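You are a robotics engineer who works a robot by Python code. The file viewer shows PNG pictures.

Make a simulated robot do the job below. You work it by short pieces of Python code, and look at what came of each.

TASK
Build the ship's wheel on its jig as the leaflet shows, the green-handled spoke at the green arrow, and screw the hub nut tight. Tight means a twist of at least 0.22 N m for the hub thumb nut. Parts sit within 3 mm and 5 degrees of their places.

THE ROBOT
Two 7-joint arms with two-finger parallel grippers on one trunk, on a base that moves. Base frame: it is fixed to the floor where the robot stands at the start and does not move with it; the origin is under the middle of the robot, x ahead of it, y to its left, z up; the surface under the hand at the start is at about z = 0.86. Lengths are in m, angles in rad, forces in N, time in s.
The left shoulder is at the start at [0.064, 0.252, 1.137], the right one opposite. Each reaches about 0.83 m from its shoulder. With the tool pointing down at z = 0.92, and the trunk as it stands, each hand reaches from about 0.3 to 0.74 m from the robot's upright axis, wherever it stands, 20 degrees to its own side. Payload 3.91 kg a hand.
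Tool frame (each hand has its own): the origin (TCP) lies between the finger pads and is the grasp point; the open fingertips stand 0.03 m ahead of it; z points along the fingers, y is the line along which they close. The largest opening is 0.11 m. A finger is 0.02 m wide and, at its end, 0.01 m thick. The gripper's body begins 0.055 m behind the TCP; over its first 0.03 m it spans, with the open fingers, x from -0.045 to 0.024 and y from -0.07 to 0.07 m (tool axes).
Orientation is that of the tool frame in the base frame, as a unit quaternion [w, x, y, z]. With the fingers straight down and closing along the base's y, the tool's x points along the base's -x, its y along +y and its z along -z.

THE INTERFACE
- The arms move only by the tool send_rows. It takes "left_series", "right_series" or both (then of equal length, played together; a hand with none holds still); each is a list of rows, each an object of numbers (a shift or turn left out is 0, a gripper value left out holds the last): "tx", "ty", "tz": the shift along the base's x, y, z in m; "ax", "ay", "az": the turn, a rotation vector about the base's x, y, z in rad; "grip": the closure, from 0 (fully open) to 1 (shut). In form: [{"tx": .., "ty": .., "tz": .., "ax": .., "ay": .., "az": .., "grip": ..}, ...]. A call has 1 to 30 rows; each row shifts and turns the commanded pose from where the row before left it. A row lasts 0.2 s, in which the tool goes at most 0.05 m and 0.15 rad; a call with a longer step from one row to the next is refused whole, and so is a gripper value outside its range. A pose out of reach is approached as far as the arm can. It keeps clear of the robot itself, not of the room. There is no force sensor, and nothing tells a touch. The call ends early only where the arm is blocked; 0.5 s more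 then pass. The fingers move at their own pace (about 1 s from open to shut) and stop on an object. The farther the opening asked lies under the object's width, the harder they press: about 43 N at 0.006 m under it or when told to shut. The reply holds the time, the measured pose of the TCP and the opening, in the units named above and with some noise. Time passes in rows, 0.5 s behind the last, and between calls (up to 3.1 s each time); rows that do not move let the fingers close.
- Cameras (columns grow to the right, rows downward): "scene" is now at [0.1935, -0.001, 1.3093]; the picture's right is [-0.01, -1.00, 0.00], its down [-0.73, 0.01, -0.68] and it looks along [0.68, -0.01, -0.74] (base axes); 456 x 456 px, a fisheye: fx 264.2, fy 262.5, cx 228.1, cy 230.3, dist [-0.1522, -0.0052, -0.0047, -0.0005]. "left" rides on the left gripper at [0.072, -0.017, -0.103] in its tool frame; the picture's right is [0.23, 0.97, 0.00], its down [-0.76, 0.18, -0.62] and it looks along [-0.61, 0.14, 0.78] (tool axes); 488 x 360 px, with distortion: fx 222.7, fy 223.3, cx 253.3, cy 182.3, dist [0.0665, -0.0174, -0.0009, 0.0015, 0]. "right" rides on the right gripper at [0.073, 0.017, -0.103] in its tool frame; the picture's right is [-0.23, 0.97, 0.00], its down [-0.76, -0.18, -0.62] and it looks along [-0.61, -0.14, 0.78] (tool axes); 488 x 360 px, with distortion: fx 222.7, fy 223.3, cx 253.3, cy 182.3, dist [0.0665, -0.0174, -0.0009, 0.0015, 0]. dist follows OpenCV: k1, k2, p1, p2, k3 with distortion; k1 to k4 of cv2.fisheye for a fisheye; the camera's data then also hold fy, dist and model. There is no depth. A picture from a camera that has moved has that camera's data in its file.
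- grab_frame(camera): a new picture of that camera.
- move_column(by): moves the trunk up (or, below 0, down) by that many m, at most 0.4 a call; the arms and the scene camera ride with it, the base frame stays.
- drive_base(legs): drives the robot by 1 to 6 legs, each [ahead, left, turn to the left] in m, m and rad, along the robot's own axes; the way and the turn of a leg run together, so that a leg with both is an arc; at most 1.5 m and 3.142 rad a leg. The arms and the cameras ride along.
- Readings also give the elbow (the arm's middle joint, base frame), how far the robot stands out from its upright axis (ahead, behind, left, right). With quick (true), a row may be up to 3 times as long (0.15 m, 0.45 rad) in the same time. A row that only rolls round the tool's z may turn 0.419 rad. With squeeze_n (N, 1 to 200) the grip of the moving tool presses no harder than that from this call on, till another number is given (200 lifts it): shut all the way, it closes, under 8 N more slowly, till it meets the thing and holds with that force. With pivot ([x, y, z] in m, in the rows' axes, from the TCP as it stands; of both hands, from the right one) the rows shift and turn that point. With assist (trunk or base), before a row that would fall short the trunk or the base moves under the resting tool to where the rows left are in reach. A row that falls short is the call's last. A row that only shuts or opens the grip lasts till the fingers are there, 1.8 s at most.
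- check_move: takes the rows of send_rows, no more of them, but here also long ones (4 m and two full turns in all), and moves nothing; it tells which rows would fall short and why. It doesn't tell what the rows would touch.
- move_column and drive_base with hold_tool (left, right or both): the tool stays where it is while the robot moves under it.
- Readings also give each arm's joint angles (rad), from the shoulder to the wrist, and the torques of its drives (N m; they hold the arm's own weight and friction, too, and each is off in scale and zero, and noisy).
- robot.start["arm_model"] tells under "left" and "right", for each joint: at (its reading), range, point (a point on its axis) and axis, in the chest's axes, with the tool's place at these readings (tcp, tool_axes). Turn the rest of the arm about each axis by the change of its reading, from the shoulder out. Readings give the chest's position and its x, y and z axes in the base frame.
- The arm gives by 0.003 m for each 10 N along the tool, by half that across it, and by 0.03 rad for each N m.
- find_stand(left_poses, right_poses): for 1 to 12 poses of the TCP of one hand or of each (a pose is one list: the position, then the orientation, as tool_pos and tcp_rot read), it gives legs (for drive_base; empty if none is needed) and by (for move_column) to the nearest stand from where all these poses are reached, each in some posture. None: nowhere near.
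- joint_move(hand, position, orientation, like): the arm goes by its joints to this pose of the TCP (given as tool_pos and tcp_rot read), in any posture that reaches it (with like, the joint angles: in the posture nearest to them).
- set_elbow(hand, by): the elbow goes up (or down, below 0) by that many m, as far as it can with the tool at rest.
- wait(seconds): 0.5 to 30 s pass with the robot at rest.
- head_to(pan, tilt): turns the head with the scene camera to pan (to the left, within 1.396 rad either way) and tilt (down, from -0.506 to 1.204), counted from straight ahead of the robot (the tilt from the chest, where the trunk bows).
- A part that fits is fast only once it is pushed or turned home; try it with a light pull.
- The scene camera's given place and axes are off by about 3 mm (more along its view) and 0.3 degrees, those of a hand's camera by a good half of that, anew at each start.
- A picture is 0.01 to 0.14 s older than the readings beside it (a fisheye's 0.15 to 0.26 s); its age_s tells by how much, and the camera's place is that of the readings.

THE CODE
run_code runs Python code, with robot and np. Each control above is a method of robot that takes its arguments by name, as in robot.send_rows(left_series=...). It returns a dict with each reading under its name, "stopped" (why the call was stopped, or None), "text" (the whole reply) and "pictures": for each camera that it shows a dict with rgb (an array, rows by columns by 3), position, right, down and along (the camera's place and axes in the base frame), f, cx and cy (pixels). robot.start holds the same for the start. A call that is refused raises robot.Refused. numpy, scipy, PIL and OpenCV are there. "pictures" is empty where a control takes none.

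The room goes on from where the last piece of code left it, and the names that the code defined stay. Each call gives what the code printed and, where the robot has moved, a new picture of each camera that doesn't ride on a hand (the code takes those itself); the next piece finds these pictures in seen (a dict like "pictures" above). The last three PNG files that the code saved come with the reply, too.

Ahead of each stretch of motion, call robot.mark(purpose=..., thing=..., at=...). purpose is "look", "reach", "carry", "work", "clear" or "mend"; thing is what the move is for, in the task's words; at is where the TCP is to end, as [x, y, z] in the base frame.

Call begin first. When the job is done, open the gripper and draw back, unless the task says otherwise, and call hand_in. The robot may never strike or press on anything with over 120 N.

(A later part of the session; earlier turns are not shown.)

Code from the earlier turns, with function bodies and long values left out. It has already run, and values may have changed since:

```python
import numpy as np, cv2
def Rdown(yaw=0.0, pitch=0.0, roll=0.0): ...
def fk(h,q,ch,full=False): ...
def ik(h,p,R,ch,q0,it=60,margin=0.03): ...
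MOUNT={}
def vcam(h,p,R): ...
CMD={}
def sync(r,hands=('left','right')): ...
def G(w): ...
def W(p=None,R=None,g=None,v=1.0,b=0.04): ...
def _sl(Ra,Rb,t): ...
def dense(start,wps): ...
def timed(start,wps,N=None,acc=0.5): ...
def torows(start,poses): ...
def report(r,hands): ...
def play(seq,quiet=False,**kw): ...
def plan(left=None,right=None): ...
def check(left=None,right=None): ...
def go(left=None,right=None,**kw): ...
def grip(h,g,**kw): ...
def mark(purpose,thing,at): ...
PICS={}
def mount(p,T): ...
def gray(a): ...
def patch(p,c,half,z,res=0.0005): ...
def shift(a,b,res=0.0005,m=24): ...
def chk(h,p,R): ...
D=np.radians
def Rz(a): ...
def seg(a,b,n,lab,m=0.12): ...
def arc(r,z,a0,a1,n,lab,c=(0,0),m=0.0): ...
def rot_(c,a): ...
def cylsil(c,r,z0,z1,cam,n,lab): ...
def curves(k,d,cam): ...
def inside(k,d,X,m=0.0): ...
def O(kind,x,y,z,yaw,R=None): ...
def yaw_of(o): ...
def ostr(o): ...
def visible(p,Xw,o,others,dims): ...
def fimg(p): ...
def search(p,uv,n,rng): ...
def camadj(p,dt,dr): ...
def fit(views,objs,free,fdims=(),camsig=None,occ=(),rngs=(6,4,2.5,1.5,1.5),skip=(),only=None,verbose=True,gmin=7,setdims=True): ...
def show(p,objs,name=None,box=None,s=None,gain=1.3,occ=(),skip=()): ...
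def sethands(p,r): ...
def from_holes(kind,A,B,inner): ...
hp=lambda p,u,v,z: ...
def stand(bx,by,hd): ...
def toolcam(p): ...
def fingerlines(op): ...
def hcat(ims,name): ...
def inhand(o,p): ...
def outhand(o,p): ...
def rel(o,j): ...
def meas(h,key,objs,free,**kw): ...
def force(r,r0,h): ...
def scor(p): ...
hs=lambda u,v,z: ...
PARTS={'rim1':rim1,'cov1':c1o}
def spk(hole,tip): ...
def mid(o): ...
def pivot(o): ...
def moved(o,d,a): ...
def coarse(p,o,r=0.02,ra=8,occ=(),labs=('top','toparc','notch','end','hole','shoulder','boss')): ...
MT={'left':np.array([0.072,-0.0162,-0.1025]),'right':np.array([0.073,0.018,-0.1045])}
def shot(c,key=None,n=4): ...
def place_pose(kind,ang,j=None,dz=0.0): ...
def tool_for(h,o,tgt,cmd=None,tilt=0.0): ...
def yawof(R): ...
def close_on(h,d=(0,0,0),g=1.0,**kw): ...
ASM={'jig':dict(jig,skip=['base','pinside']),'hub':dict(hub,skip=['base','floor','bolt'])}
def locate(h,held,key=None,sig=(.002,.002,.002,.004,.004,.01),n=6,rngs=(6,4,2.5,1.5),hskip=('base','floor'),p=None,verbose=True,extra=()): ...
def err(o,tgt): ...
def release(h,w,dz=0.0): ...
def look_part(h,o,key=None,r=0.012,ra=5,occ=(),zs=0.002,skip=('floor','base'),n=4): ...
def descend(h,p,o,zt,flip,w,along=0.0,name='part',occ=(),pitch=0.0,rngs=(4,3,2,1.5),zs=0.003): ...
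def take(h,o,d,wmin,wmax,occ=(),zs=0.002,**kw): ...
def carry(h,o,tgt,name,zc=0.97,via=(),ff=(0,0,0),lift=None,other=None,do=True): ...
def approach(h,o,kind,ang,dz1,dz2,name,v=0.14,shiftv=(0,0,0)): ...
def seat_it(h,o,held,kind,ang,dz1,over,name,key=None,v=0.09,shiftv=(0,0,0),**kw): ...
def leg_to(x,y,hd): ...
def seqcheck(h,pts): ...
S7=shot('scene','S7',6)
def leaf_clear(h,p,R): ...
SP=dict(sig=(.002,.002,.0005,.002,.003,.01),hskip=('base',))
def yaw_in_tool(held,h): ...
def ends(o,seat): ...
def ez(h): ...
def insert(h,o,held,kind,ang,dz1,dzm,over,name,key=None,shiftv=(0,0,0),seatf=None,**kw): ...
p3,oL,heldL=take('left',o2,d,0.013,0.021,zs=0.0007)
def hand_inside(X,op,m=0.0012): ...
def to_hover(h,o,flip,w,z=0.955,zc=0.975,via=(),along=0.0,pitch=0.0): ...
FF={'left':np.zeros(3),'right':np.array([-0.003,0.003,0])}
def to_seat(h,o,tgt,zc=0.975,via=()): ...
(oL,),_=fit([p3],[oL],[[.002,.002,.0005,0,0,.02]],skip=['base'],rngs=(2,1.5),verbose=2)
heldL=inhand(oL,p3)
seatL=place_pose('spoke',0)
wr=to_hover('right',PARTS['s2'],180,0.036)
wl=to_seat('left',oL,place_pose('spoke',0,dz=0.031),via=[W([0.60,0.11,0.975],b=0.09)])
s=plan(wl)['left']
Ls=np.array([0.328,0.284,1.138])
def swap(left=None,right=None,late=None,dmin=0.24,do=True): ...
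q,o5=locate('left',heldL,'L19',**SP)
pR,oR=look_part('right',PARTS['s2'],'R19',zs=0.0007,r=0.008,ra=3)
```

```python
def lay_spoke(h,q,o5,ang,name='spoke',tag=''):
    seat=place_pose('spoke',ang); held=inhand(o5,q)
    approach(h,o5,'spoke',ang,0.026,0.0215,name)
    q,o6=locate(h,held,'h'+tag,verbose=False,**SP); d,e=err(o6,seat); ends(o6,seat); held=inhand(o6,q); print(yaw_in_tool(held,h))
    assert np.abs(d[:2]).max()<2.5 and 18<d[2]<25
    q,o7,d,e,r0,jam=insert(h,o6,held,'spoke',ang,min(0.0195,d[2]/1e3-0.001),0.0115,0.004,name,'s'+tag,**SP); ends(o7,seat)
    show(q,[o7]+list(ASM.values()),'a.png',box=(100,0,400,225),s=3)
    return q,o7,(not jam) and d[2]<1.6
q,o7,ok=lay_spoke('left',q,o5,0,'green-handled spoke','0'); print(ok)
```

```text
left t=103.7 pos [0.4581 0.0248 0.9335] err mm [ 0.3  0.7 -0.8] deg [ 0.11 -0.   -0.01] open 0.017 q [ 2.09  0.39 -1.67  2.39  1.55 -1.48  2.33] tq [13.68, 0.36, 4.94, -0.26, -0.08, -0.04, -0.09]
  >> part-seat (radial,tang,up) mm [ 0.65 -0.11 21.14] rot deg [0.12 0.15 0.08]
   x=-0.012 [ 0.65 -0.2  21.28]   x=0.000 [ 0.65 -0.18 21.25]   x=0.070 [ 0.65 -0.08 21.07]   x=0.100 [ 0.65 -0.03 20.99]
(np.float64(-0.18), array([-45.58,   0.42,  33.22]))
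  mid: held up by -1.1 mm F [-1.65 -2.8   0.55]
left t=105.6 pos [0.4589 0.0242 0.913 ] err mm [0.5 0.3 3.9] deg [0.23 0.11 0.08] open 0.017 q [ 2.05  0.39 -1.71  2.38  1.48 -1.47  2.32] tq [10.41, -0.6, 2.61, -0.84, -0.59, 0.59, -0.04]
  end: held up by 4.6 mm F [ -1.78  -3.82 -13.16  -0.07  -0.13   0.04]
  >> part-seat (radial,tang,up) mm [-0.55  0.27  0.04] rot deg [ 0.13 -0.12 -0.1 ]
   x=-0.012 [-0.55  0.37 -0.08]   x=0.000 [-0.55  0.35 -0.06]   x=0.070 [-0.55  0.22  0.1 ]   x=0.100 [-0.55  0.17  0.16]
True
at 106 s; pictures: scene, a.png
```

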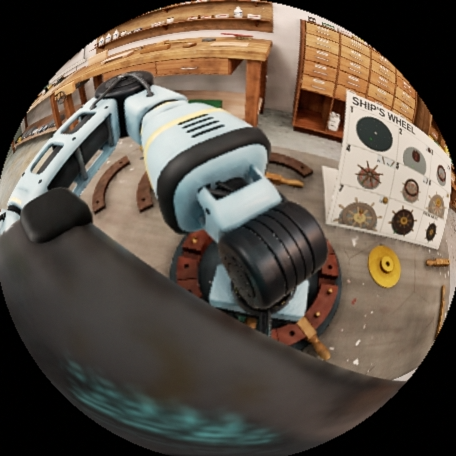

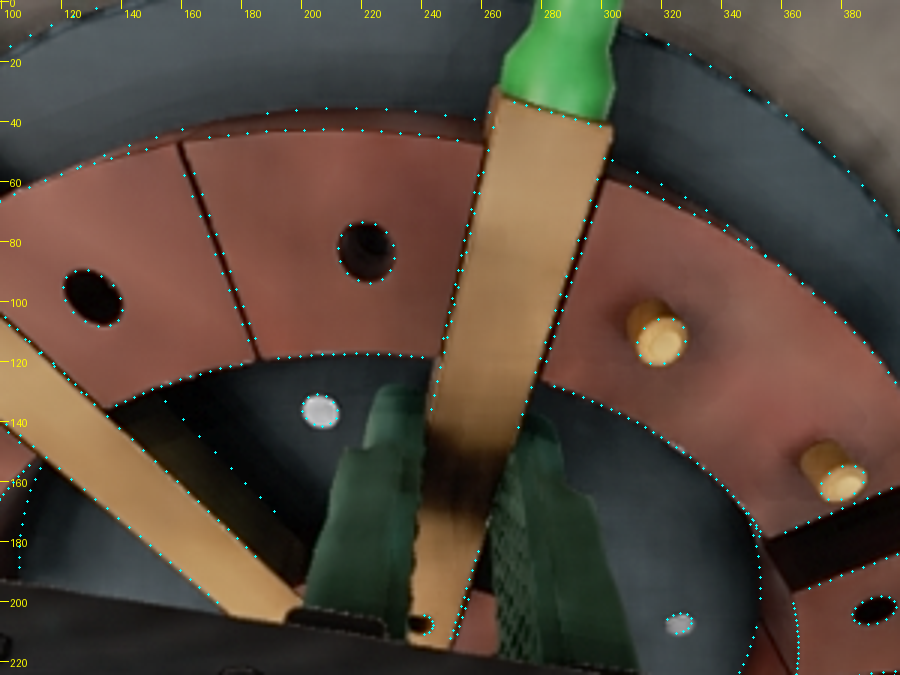

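```python
def let_go(h,name,w=0.034,dz=0.004):
    mark('clear',name,CMD[h][0]+[0,0,0.06]); release(h,w,dz)
def get_spoke(h,p,o,flip,w=0.034,occ=(),name='spoke'):
    zt=0.893-0.7*(p['tcp'][2]-CMD[h][0][2]-0.0005)
    p2,o2,d=descend(h,p,o,zt,flip,w,name=name,zs=0.0007,occ=occ)
    p3,o3,held=take(h,o2,d,0.013,0.021,zs=0.0006); print(yaw_in_tool(held,h)); return o3,held
let_go('left','green-handled spoke'); ASM['k0']=dict(seatL,skip=['base'])
oR,heldR=get_spoke('right',pR,oR,180)
wr=to_seat('right',oR,place_pose('spoke',180,dz=0.031)); wl=to_hover('left',PARTS['s8'],180,0.036,via=[W([0.62,0.10,0.98],b=0.1),W([0.64,0.42,0.98],b=0.1)])
mark('carry','spoke',wr[-1]['p']); swap(wl,wr,'right',dmin=0.28)
q,o5=locate('right',heldR,'R20',**SP); err(o5,place_pose('spoke',180)); print(yaw_in_tool(inhand(o5,q),'right'))
show(q,[o5]+list(ASM.values()),'a.png',box=(0,0,488,240),s=3)
pL,oL=look_part('left',PARTS['s8'],'L20',zs=0.0007,r=0.01,ra=3); show(pL,[oL],'b.png',box=(100,0,400,230),s=2)
```

```text
left t=106.4 pos [0.4595 0.0225 0.9106] err mm [ 1.1 -1.4 -2.5] deg [0.24 0.22 0.08] open 0.0341 q [ 2.05  0.39 -1.71  2.38  1.48 -1.47  2.32] tq [14.61, 0.32, 5.31, 0.13, 0.05, -0.1, -0.06]
right t=107.6 pos [ 0.4217 -0.5351  0.8914] err mm [-2.3 -1.1  0.3] deg [-0.11  0.   -0.33] open 0.0338 q [ 1.94  1.33 -1.61  1.75 -1.62  1.44  0.11] tq [11.79, 2.35, 9.34, 0.14, -0.08, 0.1, -0.03]
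 view 0 spoke n 88 med|r| 0.28 
  spoke t=[ 0.3794 -0.5309  0.8603] yaw=-3.72 tilt=[0. 0.] d mm [3.7 0.3 0.3] deg [ 0.    0.   -0.04] sd [0.15 0.12 0.44] [0.   0.   0.13]
  grasp point in tool mm [ 1.5  1.2 32.7]
right t=108.3 pos [ 0.4224 -0.5356  0.8941] err mm [-1.5 -0.3  3. ] deg [-0.11  0.   -0.33] open 0.017 q [ 1.94  1.33 -1.61  1.75 -1.62  1.44  0.1 ] tq [12.23, 2.34, 9.19, -0.41, -0.05, 0.11, 0.01]
 view 0 spoke n 53 med|r| 0.21 
  spoke t=[ 0.3787 -0.5297  0.8605] yaw=-4.11 tilt=[0. 0.] d mm [-0.7  0.9  0.2] deg [ 0.    0.   -0.38] sd [0.3  0.15 0.51] [0.   0.   0.15]
  held in tool mm [ 2.9 -0.2 32.2]
(np.float64(0.09), array([-42.11,  -0.23,  32.09]))
  to [0.6254 0.0147 0.9412] yaw 176.7
  rows 19 hands apart 0.52 leaflet {'left': 0.194, 'right': 0.099}
left t=112.7 pos [0.5462 0.6361 0.9548] err mm [-0.6 -1.2 -0.2] deg [0.12 0.11 0.17] open 0.0359 q [ 2.11  2.31 -1.58  1.92  1.54 -1.64 -0.03] tq [-6.21, -1.56, 6.57, -0.09, 0.03, -0.14, -0.08]
right t=112.7 pos [0.6224 0.014  0.9408] err mm [-3.  -0.7 -0.4] deg [-0.12 -0.11 -0.39] open 0.017 q [ 2.04 -0.1  -1.6   1.42 -1.56  1.54  1.19] tq [18.27, 0.74, 8.44, 0.02, 0.01, 0.09, 0.0]
 view 0 jig n 102 med|r| 0.27 
 view 0 hub n 17 med|r| 0.35 
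 view 0 rim n 64 med|r| 0.31 
 view 0 rim n 193 med|r| 0.33 
 view 0 rim n 148 med|r| 0.27 
  cam 0 mm [ 1.74 -2.27 -0.28] deg [-0.15 -0.1   0.07] sd [0.26 0.23 0.16]
 view 0 spoke n 54 med|r| 0.30 
  spoke t=[0.58   0.0158 0.9103] yaw=-3.77 tilt=[-0.03  0.32] d mm [-1.2  0.3 -0. ] deg [-0.    0.01 -0.11] sd [0.14 0.14 0.43] [0.11 0.17 0.17]
  >> part-seat (radial,tang,up) mm [-3.14 -1.33 30.71] rot deg [-0.32 -0.05 -0.07]
(np.float64(0.2), array([-43.31,  -0.52,  32.11]))
  coarse 14.0 [-4.  2.] -3.0
 view 0 spoke n 112 med|r| 0.15 {'top': 80, 'hole': 16, 'shoulder': 8, 'end': 8}
  spoke t=[0.5882 0.6369 0.8597] yaw=176.50 tilt=[0. 0.] d mm [ 0.5  0.2 -0.3] deg [0.   0.   1.15] sd [0.16 0.1  0.42] [0.   0.   0.13]
  in tool mm [ 3.5  3.5 96. ] tcp-cmd [ 0.3 -1.7  0.6]
at 113 s; pictures: scene, g.png, a.png, b.png
```

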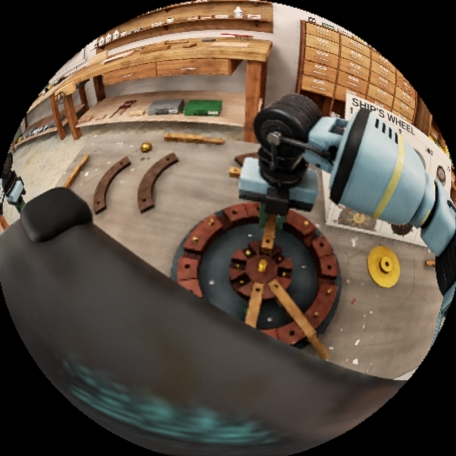

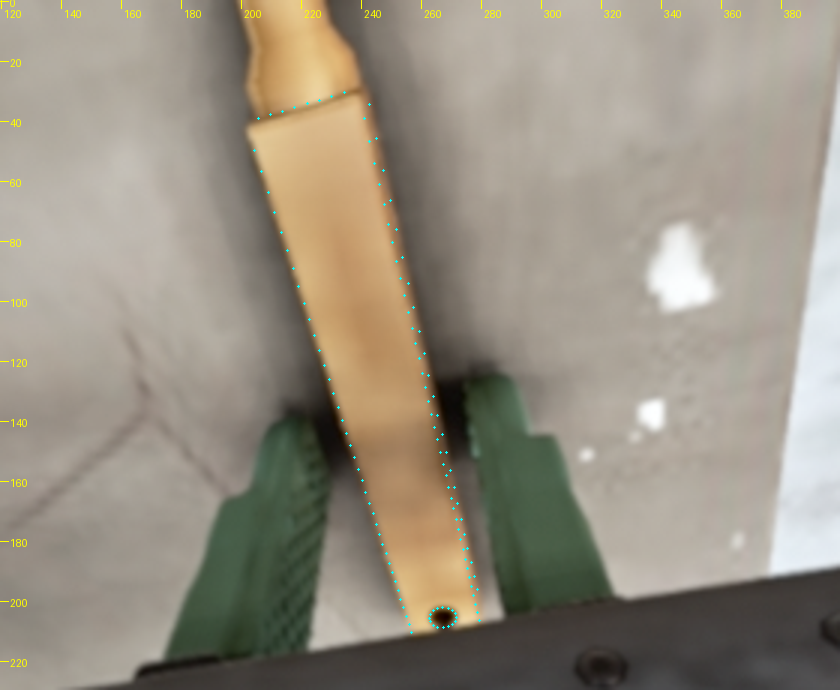

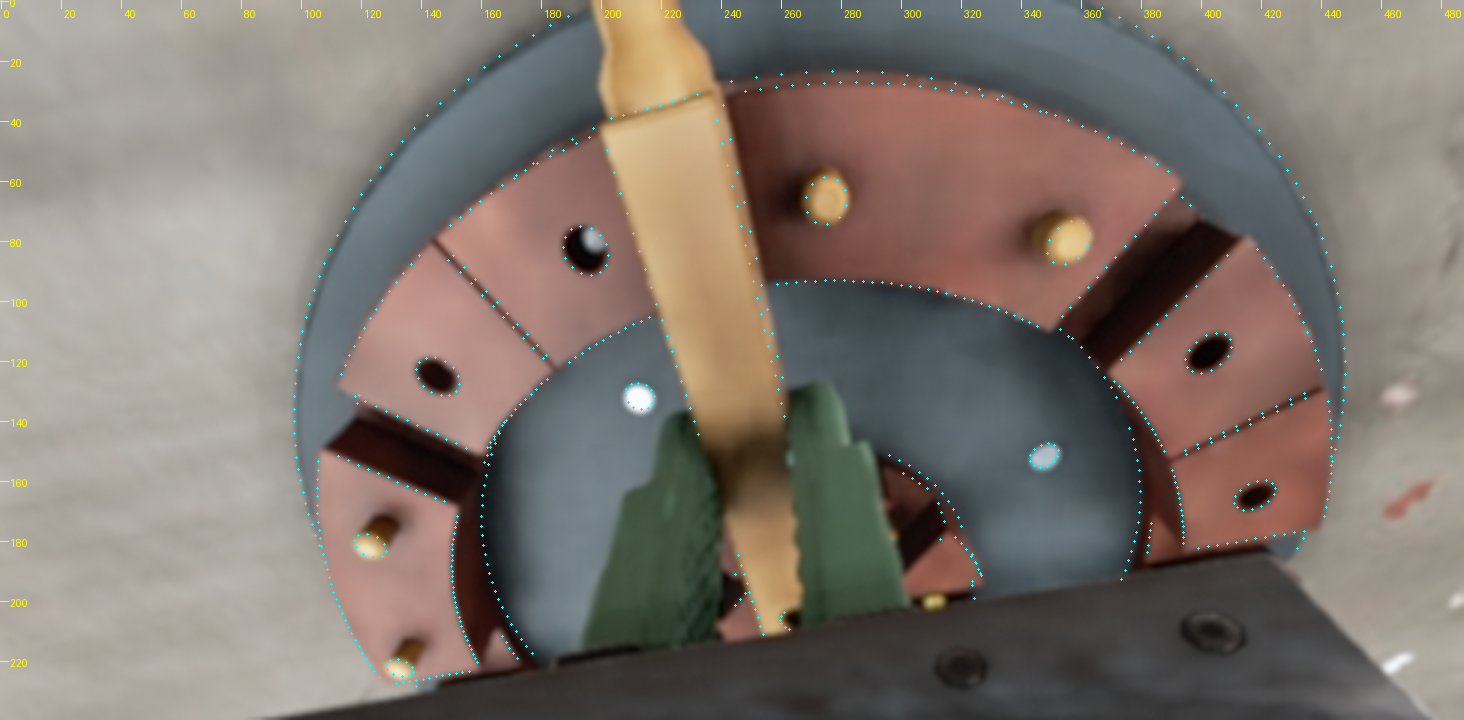

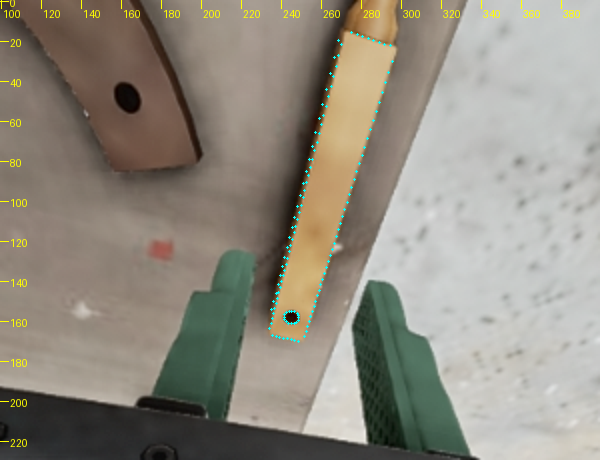

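```python
SP=dict(sig=(.0005,.0005,.0005,.002,.002,.003),hskip=('base',))
def get_spoke(h,p,o,flip,w=0.034,occ=(),name='spoke'):
    zt=0.893-0.7*(p['tcp'][2]-CMD[h][0][2]-0.0005)
    p2,o2,d=descend(h,p,o,zt,flip,w,name=name,zs=0.0007,occ=occ)
    r=close_on(h,d); assert 0.013<r[h+'_opening']<0.021,'bad grip'
    p3=shot(h); o=outhand(inhand(o2,p2),p3); t=(pivot(o)-p3['tcp'])@p3['Rt']
    o=moved(o,(p3['Rt'][:,1]*({'left':0.0002,'right':-0.00045}[h]-t[1]))[:2],D(yaw_in_tool(inhand(o,p3),h)[0]-{'left':-0.05,'right':0.18}[h]))
    (o3,),_=fit([p3],[o],[[.0005,.0005,.0004,0,0,.003]],skip=['base'],rngs=(3,2,1.5)); held=inhand(o3,p3); print(yaw_in_tool(inhand(o2,p2),h),yaw_in_tool(held,h)); return o3,held
q,o7,ok=lay_spoke('right',q,o5,180,'spoke','4'); print(ok)
```

```text
right t=113.5 pos [0.6268 0.0133 0.9322] err mm [-1.8 -2.5  0.2] deg [-0.12 -0.11 -0.46] open 0.017 q [ 2.02 -0.1  -1.61  1.4  -1.58  1.53  1.18] tq [17.55, 0.98, 7.95, -0.44, -0.13, 0.03, 0.0]
  >> part-seat (radial,tang,up) mm [ 0.42 -1.38 21.85] rot deg [-0.31 -0.02 -0.11]
   x=-0.012 [ 0.42 -1.26 21.83]   x=0.000 [ 0.42 -1.29 21.84]   x=0.070 [ 0.42 -1.43 21.86]   x=0.100 [ 0.42 -1.48 21.87]
(np.float64(0.23), array([-43.32,  -0.52,  32.09]))
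  mid: held up by -0.8 mm F [-2.04 -0.66  2.4 ]
right t=115.5 pos [0.6265 0.0159 0.9118] err mm [-1.8 -1.3  5.7] deg [-0.12 -0.23 -0.57] open 0.017 q [ 1.99 -0.11 -1.64  1.38 -1.6   1.5   1.17] tq [14.15, 0.41, 4.78, 0.35, -0.18, -0.16, 0.09]
  end: held up by 5.5 mm F [-1.35  1.27 -9.62 -0.11 -0.3  -0.07]
  >> part-seat (radial,tang,up) mm [0.6  0.13 1.27] rot deg [-0.27 -0.13 -0.04]
   x=-0.012 [0.6  0.17 1.14]   x=0.000 [0.6  0.16 1.17]   x=0.070 [0.6  0.11 1.33]   x=0.100 [0.6  0.08 1.4 ]
True
at 116 s; pictures: scene, a.png
```

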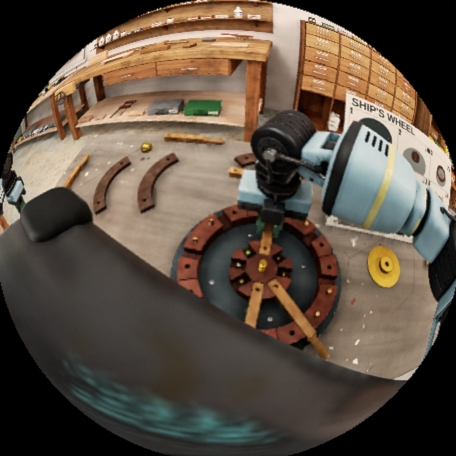

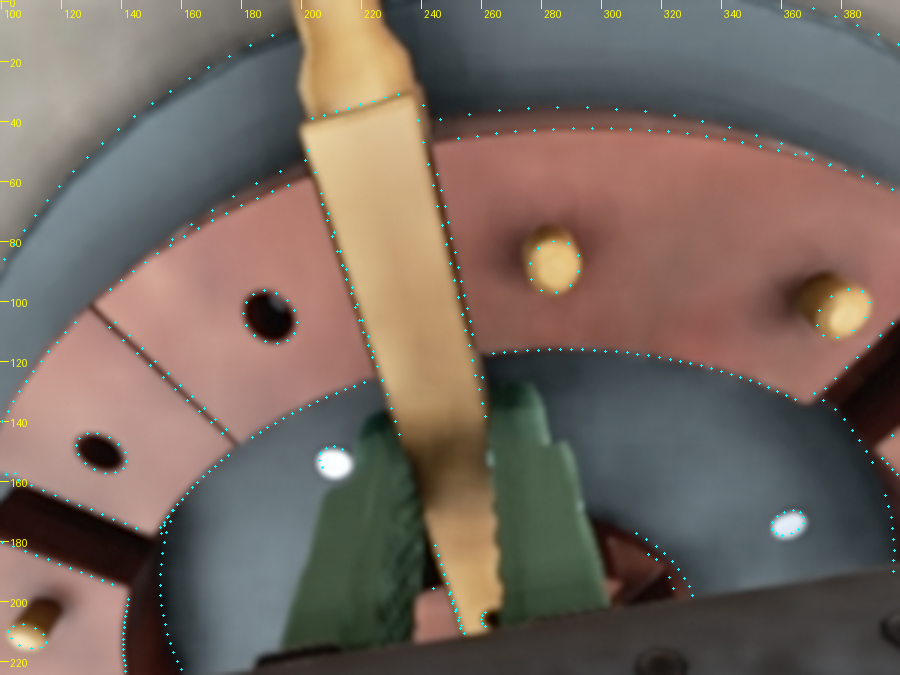

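```python
let_go('right','spoke'); ASM['k4']=dict(place_pose('spoke',180),skip=['base'])
oL,heldL=get_spoke('left',pL,oL,180)
FF['right']=np.array([0.0,0.003,0])
wl=to_seat('left',oL,place_pose('spoke',270,dz=0.031),via=[W([0.66,0.36,0.975],Rdown(D(-50)),b=0.12)]); wr=to_hover('right',PARTS['s3'],180,0.036,via=[W([0.585,-0.25,0.98],Rdown(D(-140)),b=0.15)])
mark('carry','spoke',wl[-1]['p']); swap(wl,wr,'left',dmin=0.28)
q,o5=locate('left',heldL,'L21',**SP); err(o5,place_pose('spoke',270)); print(yaw_in_tool(inhand(o5,q),'left'))
show(q,[o5]+list(ASM.values()),'a.png',box=(0,0,488,240),s=3)
pR,oR=look_part('right',PARTS['s3'],'R21',zs=0.0007,r=0.012,ra=3); show(pR,[oR],'b.png',box=(100,0,400,230),s=2)
```

```text
right t=116.3 pos [0.6272 0.0149 0.9098] err mm [-1.1 -2.3 -0.3] deg [-0.12 -0.23 -0.57] open 0.0338 q [ 1.99 -0.11 -1.64  1.39 -1.6   1.5   1.17] tq [18.08, 0.64, 8.32, 0.04, 0.01, 0.09, -0.04]
left t=117.6 pos [0.5421 0.6423 0.8925] err mm [-0.8  0.9 -0.4] deg [0.12 0.11 0.41] open 0.0334 q [ 2.13  2.32 -1.75  1.9   1.48 -1.48 -0.08] tq [-5.48, -0.9, 6.93, 0.09, 0.0, -0.11, -0.05]
 view 0 spoke n 100 med|r| 0.22 
  spoke t=[0.5872 0.638  0.8606] yaw=176.52 tilt=[0. 0.] d mm [-1.   1.1  0.9] deg [0.   0.   0.02] sd [0.13 0.08 0.3 ] [0.   0.   0.11]
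  grasp point in tool mm [-0.2 -1.4 33.4]
left t=118.3 pos [0.5415 0.6402 0.8926] err mm [-1.4  0.2 -0.3] deg [0.12 0.11 0.41] open 0.0169 q [ 2.13  2.32 -1.75  1.91  1.48 -1.48 -0.07] tq [-5.97, -1.92, 6.33, 0.01, 0.13, -0.06, -0.04]
 view 0 spoke n 59 med|r| 0.20 
  spoke t=[0.5871 0.6376 0.8599] yaw=176.80 tilt=[ 0.02 -0.06] d mm [0.1 0.2 0.3] deg [ 0.    0.   -0.04] sd [0.13 0.11 0.35] [0.   0.   0.12]
(np.float64(0.41), array([-45.17,  -1.75,  33.1 ])) (np.float64(-0.01), array([-45.21,   0.36,  32.84]))
  to [0.5487 0.1036 0.9436] yaw -94.0
  rows 17 hands apart 0.63 leaflet {'left': 0.211, 'right': 0.04}
left t=122.2 pos [0.5491 0.1048 0.9414] err mm [ 0.4  1.2 -2.2] deg [-0.1  -0.4  -0.05] open 0.0169 q [ 2.03  0.83 -1.59  2.41  1.55 -1.56  0.34] tq [12.65, -0.45, 4.23, -0.01, -0.1, -0.08, 0.04]
right t=122.2 pos [ 0.6133 -0.5524  0.9554] err mm [-4.1 -4.2  0.4] deg [ 0.08  0.08 -0.32] open 0.0348 q [ 2.03  0.69 -1.53  0.87 -1.6   1.6  -1.83] tq [20.87, 0.88, 6.99, 0.32, -0.01, 0.19, 0.07]
 view 0 jig n 108 med|r| 0.28 
 view 0 hub n 19 med|r| 0.30 
 view 0 rim n 148 med|r| 0.38 
 view 0 rim n 64 med|r| 0.22 
 view 0 rim n 195 med|r| 0.28 
 view 0 spoke n 32 med|r| 0.15 
 view 0 spoke n 20 med|r| 0.20 
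  cam 0 mm [ 0.66 -0.26 -1.13] deg [ 0.07 -0.12 -0.28] sd [0.22 0.23 0.17]
 view 0 spoke n 59 med|r| 0.23 
  spoke t=[0.5462 0.0598 0.9101] yaw=85.75 tilt=[-0.4   0.27] d mm [-0.1  0.   0.3] deg [-0.   -0.   -0.07] sd [0.11 0.13 0.36] [0.11 0.11 0.12]
  >> part-seat (radial,tang,up) mm [ 0.41 -0.76 30.29] rot deg [-0.42  0.24 -0.55]
(np.float64(0.06), array([-45.22,   0.17,  32.52]))
  coarse 14.0 [-5. -5.] -3.0
 view 0 spoke n 112 med|r| 0.25 {'top': 80, 'hole': 16, 'shoulder': 8, 'end': 8}
  spoke t=[ 0.6149 -0.5975  0.86  ] yaw=92.03 tilt=[0. 0.] d mm [ 0.8  0.6 -0. ] deg [0.   0.   1.63] sd [0.1  0.19 0.46] [0.   0.   0.15]
  in tool mm [ 0.5  0.7 97.2] tcp-cmd [-4.4 -4.7  2.2]
at 122 s; pictures: scene, g.png, a.png, b.png
```

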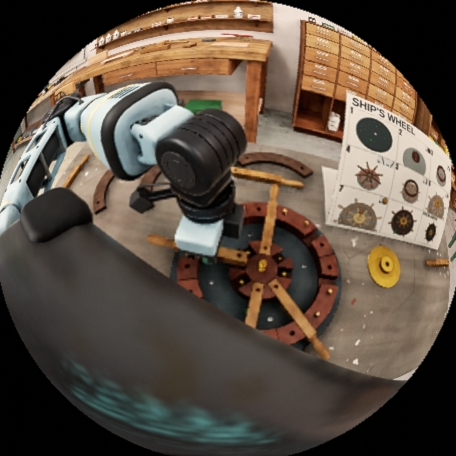

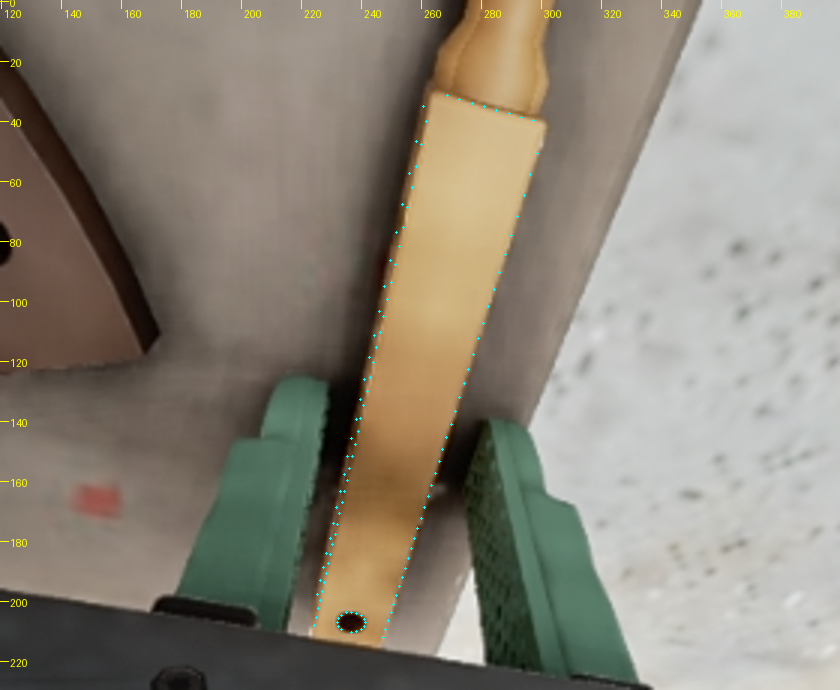

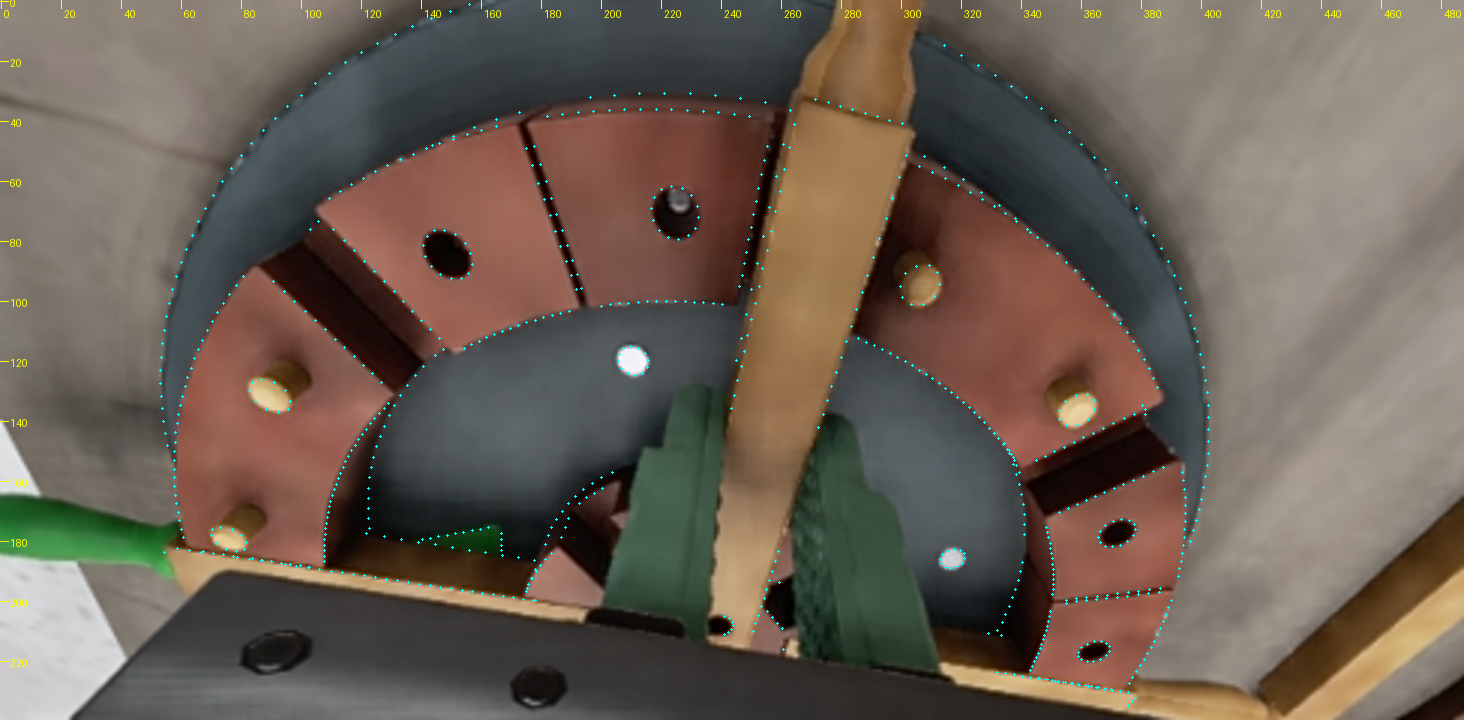

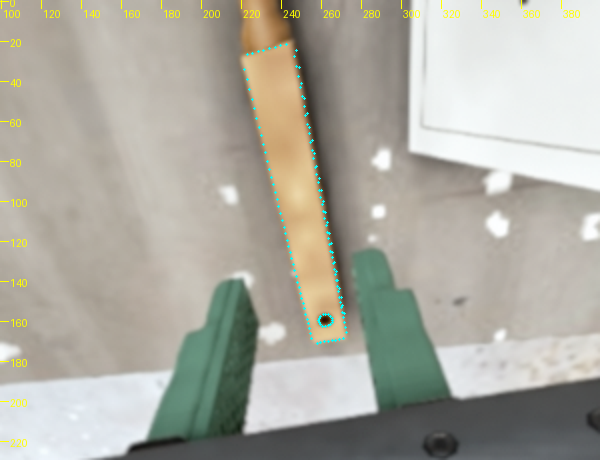

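```python
def refine(keys,names,helds,sig=0.0005):
    V=[];extra=[]
    for i,(k,hd) in enumerate(zip(keys,helds)):
        pp=PICS[k]; A=[ASM[n] for n in names]; o=outhand(hd,pp) if hd else None
        _,(qq,)=fit([pp],A,[[0]*6]*len(A),camsig=[[.004,.004,.003,.003,.003,.008]],occ=[o] if o else [],verbose=False); V.append(qq)
        if hd: extra.append(dict(outhand(hd,qq),views=[i],only=['none']))
    A=[ASM[n] for n in names]
    fr=[[0]*6 if n=='jig' else [sig,sig,0,0,0,sig/0.07] for n in names]
    os_,vs=fit(V,A+extra,fr+[[0]*6]*len(extra),camsig=[[.001,.001,.001,.0015,.0015,.003]]*len(V),rngs=(2,1.5),verbose=False)
    for n,o,a in zip(names,os_,A):
        if n!='jig': print(n,end=' '); err(o,a)
    return dict(zip(names,os_))
hS1=dict(kind='spoke',t=MOUNT['right'][1]@(np.array([0.0456,-0.0005,0.0327])-MT['right']),R=MOUNT['right'][1]@np.diag([-1,1,-1.]))
new=refine(['R16','h0','h4','L21','L13','L17'],['jig','hub','rimA','rimB','rimC','rimD'],[hS1,heldL,heldR,heldL,None,None])
ASM.update(new)
q,o5=locate('left',heldL,p=PICS['L21'],verbose=False,**SP); err(o5,place_pose('spoke',270))
_pp=place_pose
RIMOF={0:'rimA',315:'rimA',45:'rimB',90:'rimB',135:'rimC',180:'rimC',225:'rimD',270:'rimD'}; RIMANG={'rimA':-22.5,'rimB':67.5,'rimC':157.5,'rimD':247.5}
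def place_pose(kind,ang,j=None,dz=0.0):
    s=_pp(kind,ang,j,dz)
    if kind=='spoke':
        hb=ASM['hub']; a=hb['t']+hb['R']@Rz(D(ang))@[0.04,0,0]; n=RIMOF[ang]; rm=ASM[n]; b=rm['t']+rm['R']@Rz(D(ang-RIMANG[n]))@[0.125,0,0]
        s=dict(kind=kind,t=np.r_[a[:2],s['t'][2]],R=Rz(np.arctan2(b[1]-a[1],b[0]-a[0])))
    return s
for a in RIMOF: print(a,end=' '); err(place_pose('spoke',a),_pp('spoke',a))
```

```text
hub   >> part-seat (radial,tang,up) mm [0.1  0.38 0.  ] rot deg [0.   0.   0.07]
rimA   >> part-seat (radial,tang,up) mm [0.1  0.31 0.  ] rot deg [0.   0.   0.05]
rimB   >> part-seat (radial,tang,up) mm [ 0.4  -0.07  0.  ] rot deg [ 0.    0.   -0.08]
rimC   >> part-seat (radial,tang,up) mm [ 0.41 -0.1   0.  ] rot deg [0.   0.   0.02]
rimD   >> part-seat (radial,tang,up) mm [ 0.06 -0.27  0.  ] rot deg [0.   0.   0.15]
  >> part-seat (radial,tang,up) mm [ 0.42 -0.82 30.6 ] rot deg [-0.4   0.17 -0.53]
0   >> part-seat (radial,tang,up) mm [0.1  0.34 0.  ] rot deg [ 0.    0.   -0.12]
315   >> part-seat (radial,tang,up) mm [-0.2   0.36  0.  ] rot deg [ 0.    0.   -0.04]
45   >> part-seat (radial,tang,up) mm [0.34 0.16 0.  ] rot deg [ 0.    0.   -0.12]
90   >> part-seat (radial,tang,up) mm [ 0.38 -0.15  0.  ] rot deg [ 0.    0.   -0.12]
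135   >> part-seat (radial,tang,up) mm [ 0.2 -0.1  0. ] rot deg [0.   0.   0.25]
180   >> part-seat (radial,tang,up) mm [-0.1  -0.29  0.  ] rot deg [0.   0.   0.06]
225   >> part-seat (radial,tang,up) mm [-0.34 -0.18  0.  ] rot deg [ 0.    0.   -0.03]
270   >> part-seat (radial,tang,up) mm [-0.38 -0.06  0.  ] rot deg [ 0.    0.   -0.27]
at 122 s; pictures: none, as the robot has not moved
```

```python
q,o7,ok=lay_spoke('left',q,o5,270,'spoke','6'); assert ok
let_go('left','spoke'); ASM['k6']=dict(place_pose('spoke',270),skip=['base'])
print('leaflet',leaf_clear('right',np.r_[CMD['right'][0][:2],0.892],CMD['right'][1]))
oR,heldR=get_spoke('right',pR,oR,180)
FF['right']=np.array([0.0,0.0,0])
wr=to_seat('right',oR,place_pose('spoke',315,dz=0.031)); wl=to_hover('left',PARTS['s4'],0,0.034)
mark('carry','spoke',wr[-1]['p']); swap(wl,wr,'right',dmin=0.26)
q,o5=locate('right',heldR,'R22',**SP); err(o5,place_pose('spoke',315)); print(yaw_in_tool(inhand(o5,q),'right'))
show(q,[o5]+list(ASM.values()),'g.png',box=(0,0,488,240),s=3)
pL,oL=look_part('left',PARTS['s4'],'L22',zs=0.0007,r=0.008,ra=3); show(pL,[oL,PARTS['cov4']],'b.png',box=(100,0,400,230),s=3)
```

```text
left t=123.1 pos [0.5477 0.1036 0.9327] err mm [-0.1  0.7 -1.8] deg [-0.09 -0.24  0.25] open 0.0169 q [ 2.01  0.82 -1.61  2.42  1.51 -1.55  0.35] tq [12.72, 0.35, 5.28, -0.12, -0.09, -0.01, -0.08]
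  >> part-seat (radial,tang,up) mm [ 0.33  0.5  21.65] rot deg [-0.39  0.26  0.26]
   x=-0.012 [ 0.33  0.24 21.91]   x=0.000 [ 0.33  0.3  21.85]   x=0.070 [ 0.33  0.62 21.53]   x=0.100 [ 0.33  0.76 21.4 ]
(np.float64(0.07), array([-45.21,   0.12,  32.33]))
  mid: held up by 0.1 mm F [ 3.13 -2.34  0.99]
left t=125.3 pos [0.5474 0.1037 0.911 ] err mm [-0.9  1.2  2.2] deg [ 0.32 -0.17  0.28] open 0.0169 q [ 1.96  0.82 -1.64  2.4   1.45 -1.53  0.34] tq [10.05, -0.4, 3.31, -0.72, -0.45, 0.9, -0.15]
  end: held up by 3.9 mm F [  0.07  -4.28 -11.22  -0.11   0.02  -0.06]
  >> part-seat (radial,tang,up) mm [ 0.13 -0.6   0.55] rot deg [-0.19 -0.11  0.01]
   x=-0.012 [ 0.13 -0.6   0.44]   x=0.000 [ 0.13 -0.6   0.46]   x=0.070 [ 0.13 -0.59  0.59]   x=0.100 [ 0.13 -0.59  0.65]
left t=125.9 pos [0.548  0.1024 0.9114] err mm [-0.3 -0.1 -1.4] deg [-0.01 -0.32  0.35] open 0.0339 q [ 1.96  0.82 -1.64  2.4   1.44 -1.53  0.34] tq [12.46, 0.46, 5.35, 0.84, -0.01, 0.01, -0.11]
leaflet 0.016
right t=127.1 pos [ 0.6154 -0.5511  0.8938] err mm [-2.4 -3.3  2. ] deg [-0.    0.16 -0.33] open 0.034 q [ 1.93  0.67 -1.54  0.85 -1.61  1.49 -1.81] tq [21.31, 1.73, 6.22, -0.42, -0.03, 0.06, 0.02]
 view 0 spoke n 96 med|r| 0.25 
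  spoke t=[ 0.6155 -0.596   0.8599] yaw=92.19 tilt=[0. 0.] d mm [ 0.4  1.5 -0.1] deg [0.   0.   0.16] sd [0.1  0.14 0.38] [0.   0.   0.13]
  grasp point in tool mm [-1.  -0.8 33.7]
right t=127.7 pos [ 0.6154 -0.5511  0.8938] err mm [-2.4 -3.3  2. ] deg [-0.    0.16 -0.33] open 0.0171 q [ 1.93  0.67 -1.54  0.85 -1.61  1.49 -1.81] tq [20.57, 1.89, 7.44, -0.61, 0.05, 0.12, -0.11]
 view 0 spoke n 56 med|r| 0.27 
  spoke t=[ 0.6152 -0.596   0.86  ] yaw=91.60 tilt=[-0.    0.01] d mm [-0.2 -0.1  0.1] deg [0.  0.  0.2] sd [0.13 0.14 0.37] [0.   0.   0.14]
(np.float64(-0.62), array([-46.04,  -0.27,  33.73])) (np.float64(-0.02), array([-46.11,  -0.63,  33.64]))
  to [0.488  0.0879 0.9424] yaw -48.3
  rows 19 hands apart 0.29 leaflet {'left': 0.12, 'right': 0.019}
left t=132.0 pos [0.7855 0.0554 0.9535] err mm [-0.9 -0.2 -1.5] deg [-0.17 -0.32  0.44] open 0.0339 q [ 2.05  0.64 -1.56  1.49  1.57 -1.58 -0.39] tq [20.22, 0.26, 6.57, -0.65, -0.03, 0.01, -0.07]
right t=132.0 pos [0.4864 0.0844 0.9415] err mm [-1.6 -3.5 -0.9] deg [ 0.15  0.06 -0.36] open 0.017 q [ 2.05 -0.18 -1.59  1.82 -1.57  1.55 -0.68] tq [14.25, 0.99, 8.95, -0.03, 0.08, 0.14, 0.04]
 view 0 jig n 85 med|r| 0.46 
 view 0 hub n 14 med|r| 0.58 
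 view 0 rim n 191 med|r| 0.38 
 view 0 rim n 64 med|r| 0.12 
 view 0 rim n 140 med|r| 0.46 
 view 0 spoke n 11 med|r| 0.31 
 view 0 spoke n 58 med|r| 0.20 
 view 0 spoke n 68 med|r| 0.34 
  cam 0 mm [ 1.72  1.41 -0.49] deg [-0.1  -0.17 -0.14] sd [0.25 0.25 0.18]
 view 0 spoke n 52 med|r| 0.45 
  spoke t=[0.5171 0.0503 0.9097] yaw=131.27 tilt=[-0.35 -0.13] d mm [-0.  -0.1  0. ] deg [-0.   -0.    0.02] sd [0.14 0.16 0.47] [0.11 0.11 0.15]
  >> part-seat (radial,tang,up) mm [ 0.67 -1.03 29.98] rot deg [-0.35  0.13  0.01]
(np.float64(-0.04), array([-46.15,  -0.69,  33.62]))
  coarse 14.0 [-2.  0.] -2.0
 view 0 spoke n 112 med|r| 0.14 {'top': 80, 'hole': 16, 'shoulder': 8, 'end': 8}
  spoke t=[0.7878 0.1    0.8602] yaw=-94.57 tilt=[0. 0.] d mm [-0.1 -0.4  0.2] deg [0.   0.   1.52] sd [0.1  0.15 0.49] [0.   0.   0.13]
  in tool mm [-0.7 -0.9 95.1] tcp-cmd [-1.8  0.3  0.3]
at 132 s; pictures: scene, a.png, g.png, b.png
```

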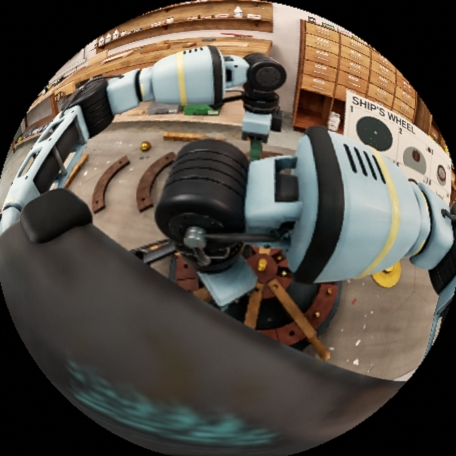

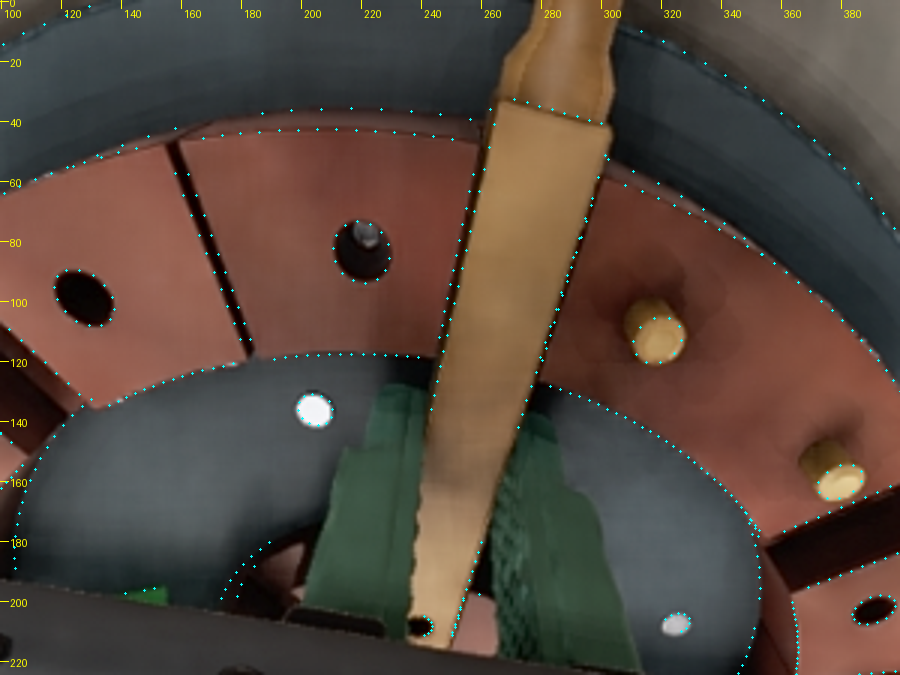

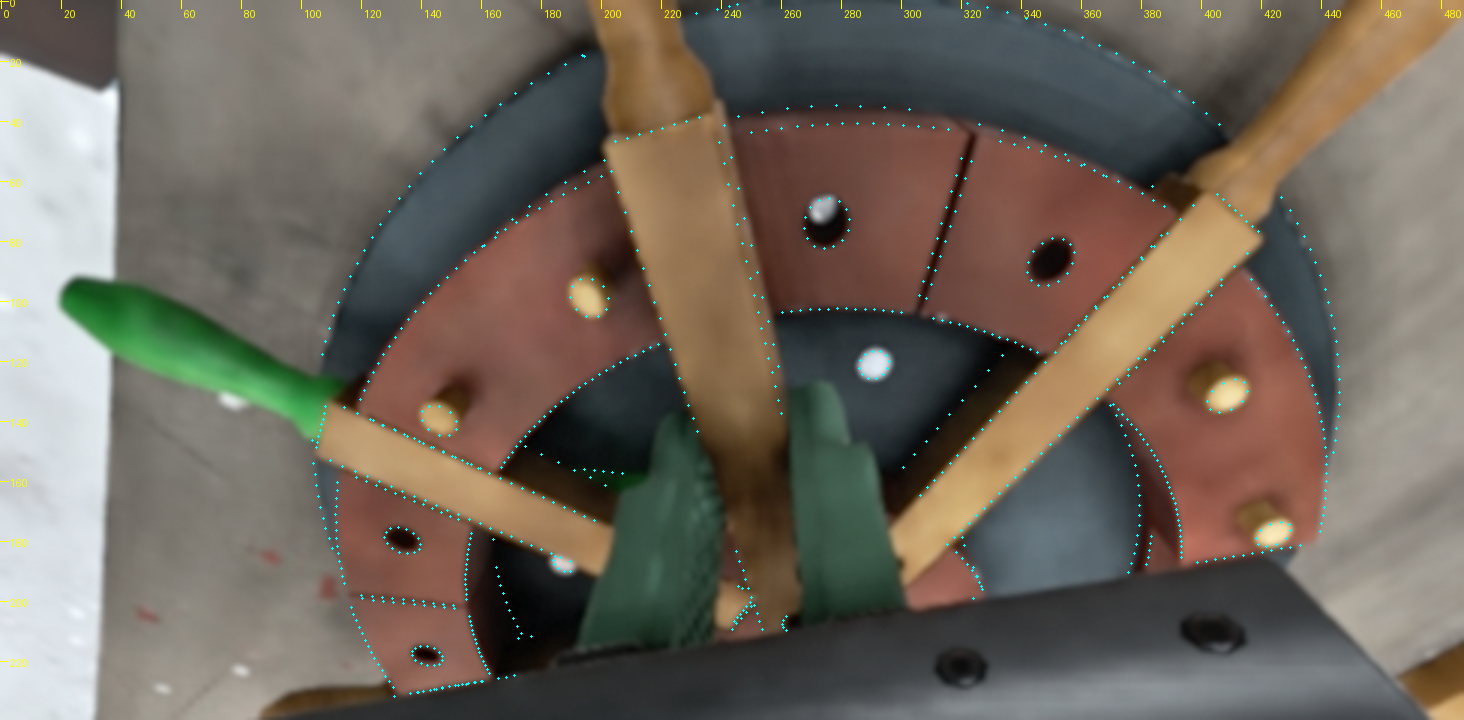

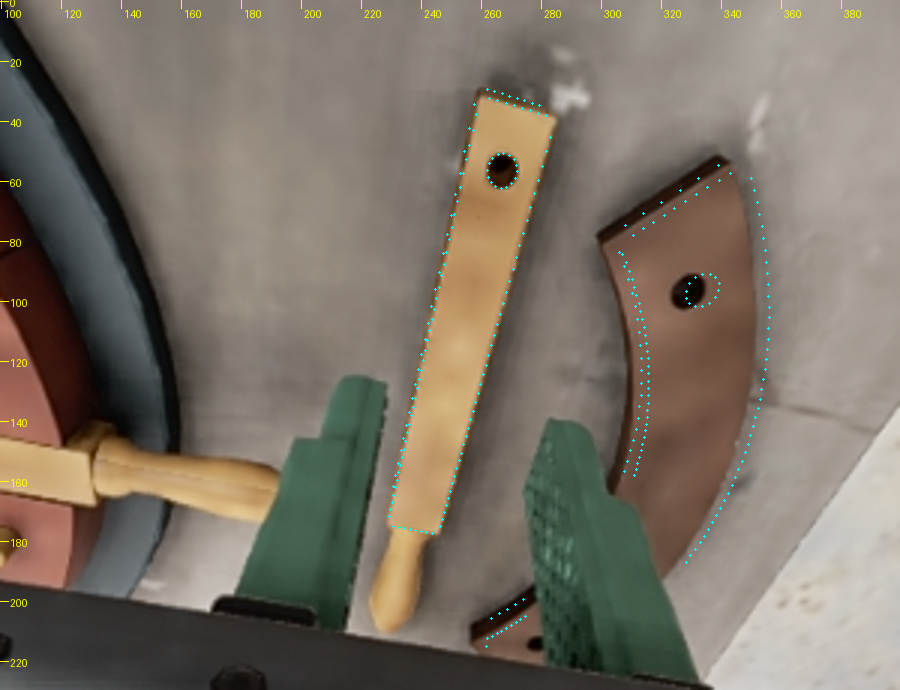

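```python
q,o7,ok=lay_spoke('right',q,o5,315,'spoke','7'); assert ok
let_go('right','spoke'); ASM['k7']=dict(place_pose('spoke',315),skip=['base'])
oL,heldL=get_spoke('left',pL,oL,0,w=0.033)
c=CMD['right'][0].copy()
wr=[W(np.r_[c[:2],0.98],v=0.7,b=0.03),W([0.47,-0.38,0.99],Rdown(D(-20)),G(0.055))]
wl=to_seat('left',oL,place_pose('spoke',90,dz=0.031))
mark('carry','spoke',wl[-1]['p']); swap(wl,wr,'left',dmin=0.27)
q,o5=locate('left',heldL,'L23',**SP); err(o5,place_pose('spoke',90)); print(yaw_in_tool(inhand(o5,q),'left'))
show(q,[o5]+list(ASM.values()),'b.png',box=(0,0,488,240),s=3)
```

```text
right t=132.6 pos [0.4864 0.0833 0.9349] err mm [-1.3 -3.4  1. ] deg [ 0.3   0.12 -0.35] open 0.017 q [ 2.04 -0.17 -1.6   1.82 -1.58  1.54 -0.68] tq [14.6, 1.2, 8.85, 0.08, 0.01, 0.0, -0.04]
  >> part-seat (radial,tang,up) mm [ 0.1  -0.66 22.16] rot deg [-0.34 -0.05 -0.02]
   x=-0.012 [ 0.1  -0.64 22.11]   x=0.000 [ 0.1  -0.64 22.12]   x=0.070 [ 0.1  -0.66 22.18]   x=0.100 [ 0.1  -0.67 22.2 ]
(np.float64(-0.04), array([-46.09,  -0.56,  33.57]))
  mid: held up by -0.2 mm F [-0.02  2.07 -0.82]
right t=134.6 pos [0.4866 0.0837 0.9122] err mm [-0.6 -2.5  4.4] deg [ 0.1  -0.05 -0.48] open 0.017 q [ 2.   -0.18 -1.65  1.82 -1.62  1.51 -0.68] tq [12.34, 0.15, 5.87, -0.68, -0.02, -0.17, -0.01]
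  end: held up by 3.5 mm F [  1.1    2.84 -10.    -0.27   0.13  -0.03]
  >> part-seat (radial,tang,up) mm [ 0.5  -0.26 -0.25] rot deg [-0.42 -0.02  0.05]
   x=-0.012 [ 0.5  -0.31 -0.27]   x=0.000 [ 0.5  -0.3  -0.26]   x=0.070 [ 0.5  -0.24 -0.24]   x=0.100 [ 0.5  -0.21 -0.23]
right t=135.3 pos [0.4849 0.0852 0.9124] err mm [-2.3 -1.   0.6] deg [ 0.1  -0.05 -0.48] open 0.0339 q [ 2.   -0.17 -1.65  1.83 -1.62  1.51 -0.68] tq [13.43, 0.99, 9.16, 0.39, 0.12, 0.14, -0.02]
left t=136.5 pos [0.7859 0.0547 0.8922] err mm [-0.1 -0.2 -0.9] deg [ 0.07 -0.25  0.27] open 0.0339 q [ 1.94  0.62 -1.6   1.46  1.5  -1.48 -0.41] tq [20.61, -0.28, 6.66, -0.27, -0.07, -0.01, -0.09]
 view 0 spoke n 96 med|r| 0.26 
  spoke t=[0.7887 0.0999 0.8605] yaw=-94.42 tilt=[0. 0.] d mm [ 1.  -0.2  0.3] deg [0.   0.   0.14] sd [0.11 0.14 0.56] [0.   0.   0.14]
  grasp point in tool mm [-0.4 -0.8 33.4]
left t=137.4 pos [0.7864 0.0541 0.8931] err mm [ 1.3 -0.8 -0. ] deg [ 0.07 -0.25  0.27] open 0.0169 q [ 1.94  0.62 -1.6   1.47  1.5  -1.48 -0.41] tq [20.07, 0.64, 6.37, -0.66, 0.06, -0.13, -0.12]
 view 0 spoke n 65 med|r| 0.32 
  spoke t=[0.7889 0.1006 0.8611] yaw=-94.28 tilt=[-0.09  0.05] d mm [0.  0.3 0.1] deg [ 0.    0.   -0.08] sd [0.12 0.12 0.38] [0.   0.   0.12]
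(np.float64(0.2), array([44.58, -0.68, 33.48])) (np.float64(0.04), array([44.85,  0.24, 33.38]))
  to [ 0.5372 -0.0665  0.9426] yaw -94.1
  rows 14 hands apart 0.27 leaflet {'left': 0.079, 'right': 0.2}
left t=140.6 pos [ 0.5351 -0.0668  0.9434] err mm [-2.1 -0.3  0.8] deg [-0.01 -0.16 -0.19] open 0.0169 q [ 2.03  0.28 -1.6   1.96  1.56 -1.55  0.42] tq [17.24, 0.46, 6.88, -0.66, 0.04, -0.02, -0.13]
right t=140.6 pos [ 0.47   -0.3835  0.9917] err mm [ 0.  -3.5  1.7] deg [-0.07  0.25 -0.39] open 0.0544 q [ 2.01  1.1  -1.42  2.01 -1.52  1.7  -2.26] tq [13.65, 0.65, 7.79, -0.14, -0.01, 0.17, 0.08]
 view 0 jig n 26 med|r| 0.31 
 view 0 hub n 90 med|r| 0.51 
 view 0 rim n 14 med|r| 0.08 
 view 0 rim n 117 med|r| 0.26 
 view 0 rim n 120 med|r| 0.12 
 view 0 spoke n 102 med|r| 0.23 
 view 0 spoke n 26 med|r| 0.16 
  cam 0 mm [-1.44  0.31  0.58] deg [-0.15 -0.25 -0.19] sd [0.22 0.29 0.15]
 view 0 spoke n 65 med|r| 0.34 
  spoke t=[ 0.5389 -0.0216  0.9099] yaw=-94.41 tilt=[-0.33  0.23] d mm [ 0.  -0.   0.3] deg [ 0.01 -0.   -0.02] sd [0.14 0.13 0.45] [0.11 0.11 0.13]
  >> part-seat (radial,tang,up) mm [ 0.89 -2.11 30.45] rot deg [ 0.35 -0.21 -0.59]
(np.float64(0.06), array([44.82,  0.29, 33.12]))
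at 141 s; pictures: scene, a.png, g.png, b.png
```

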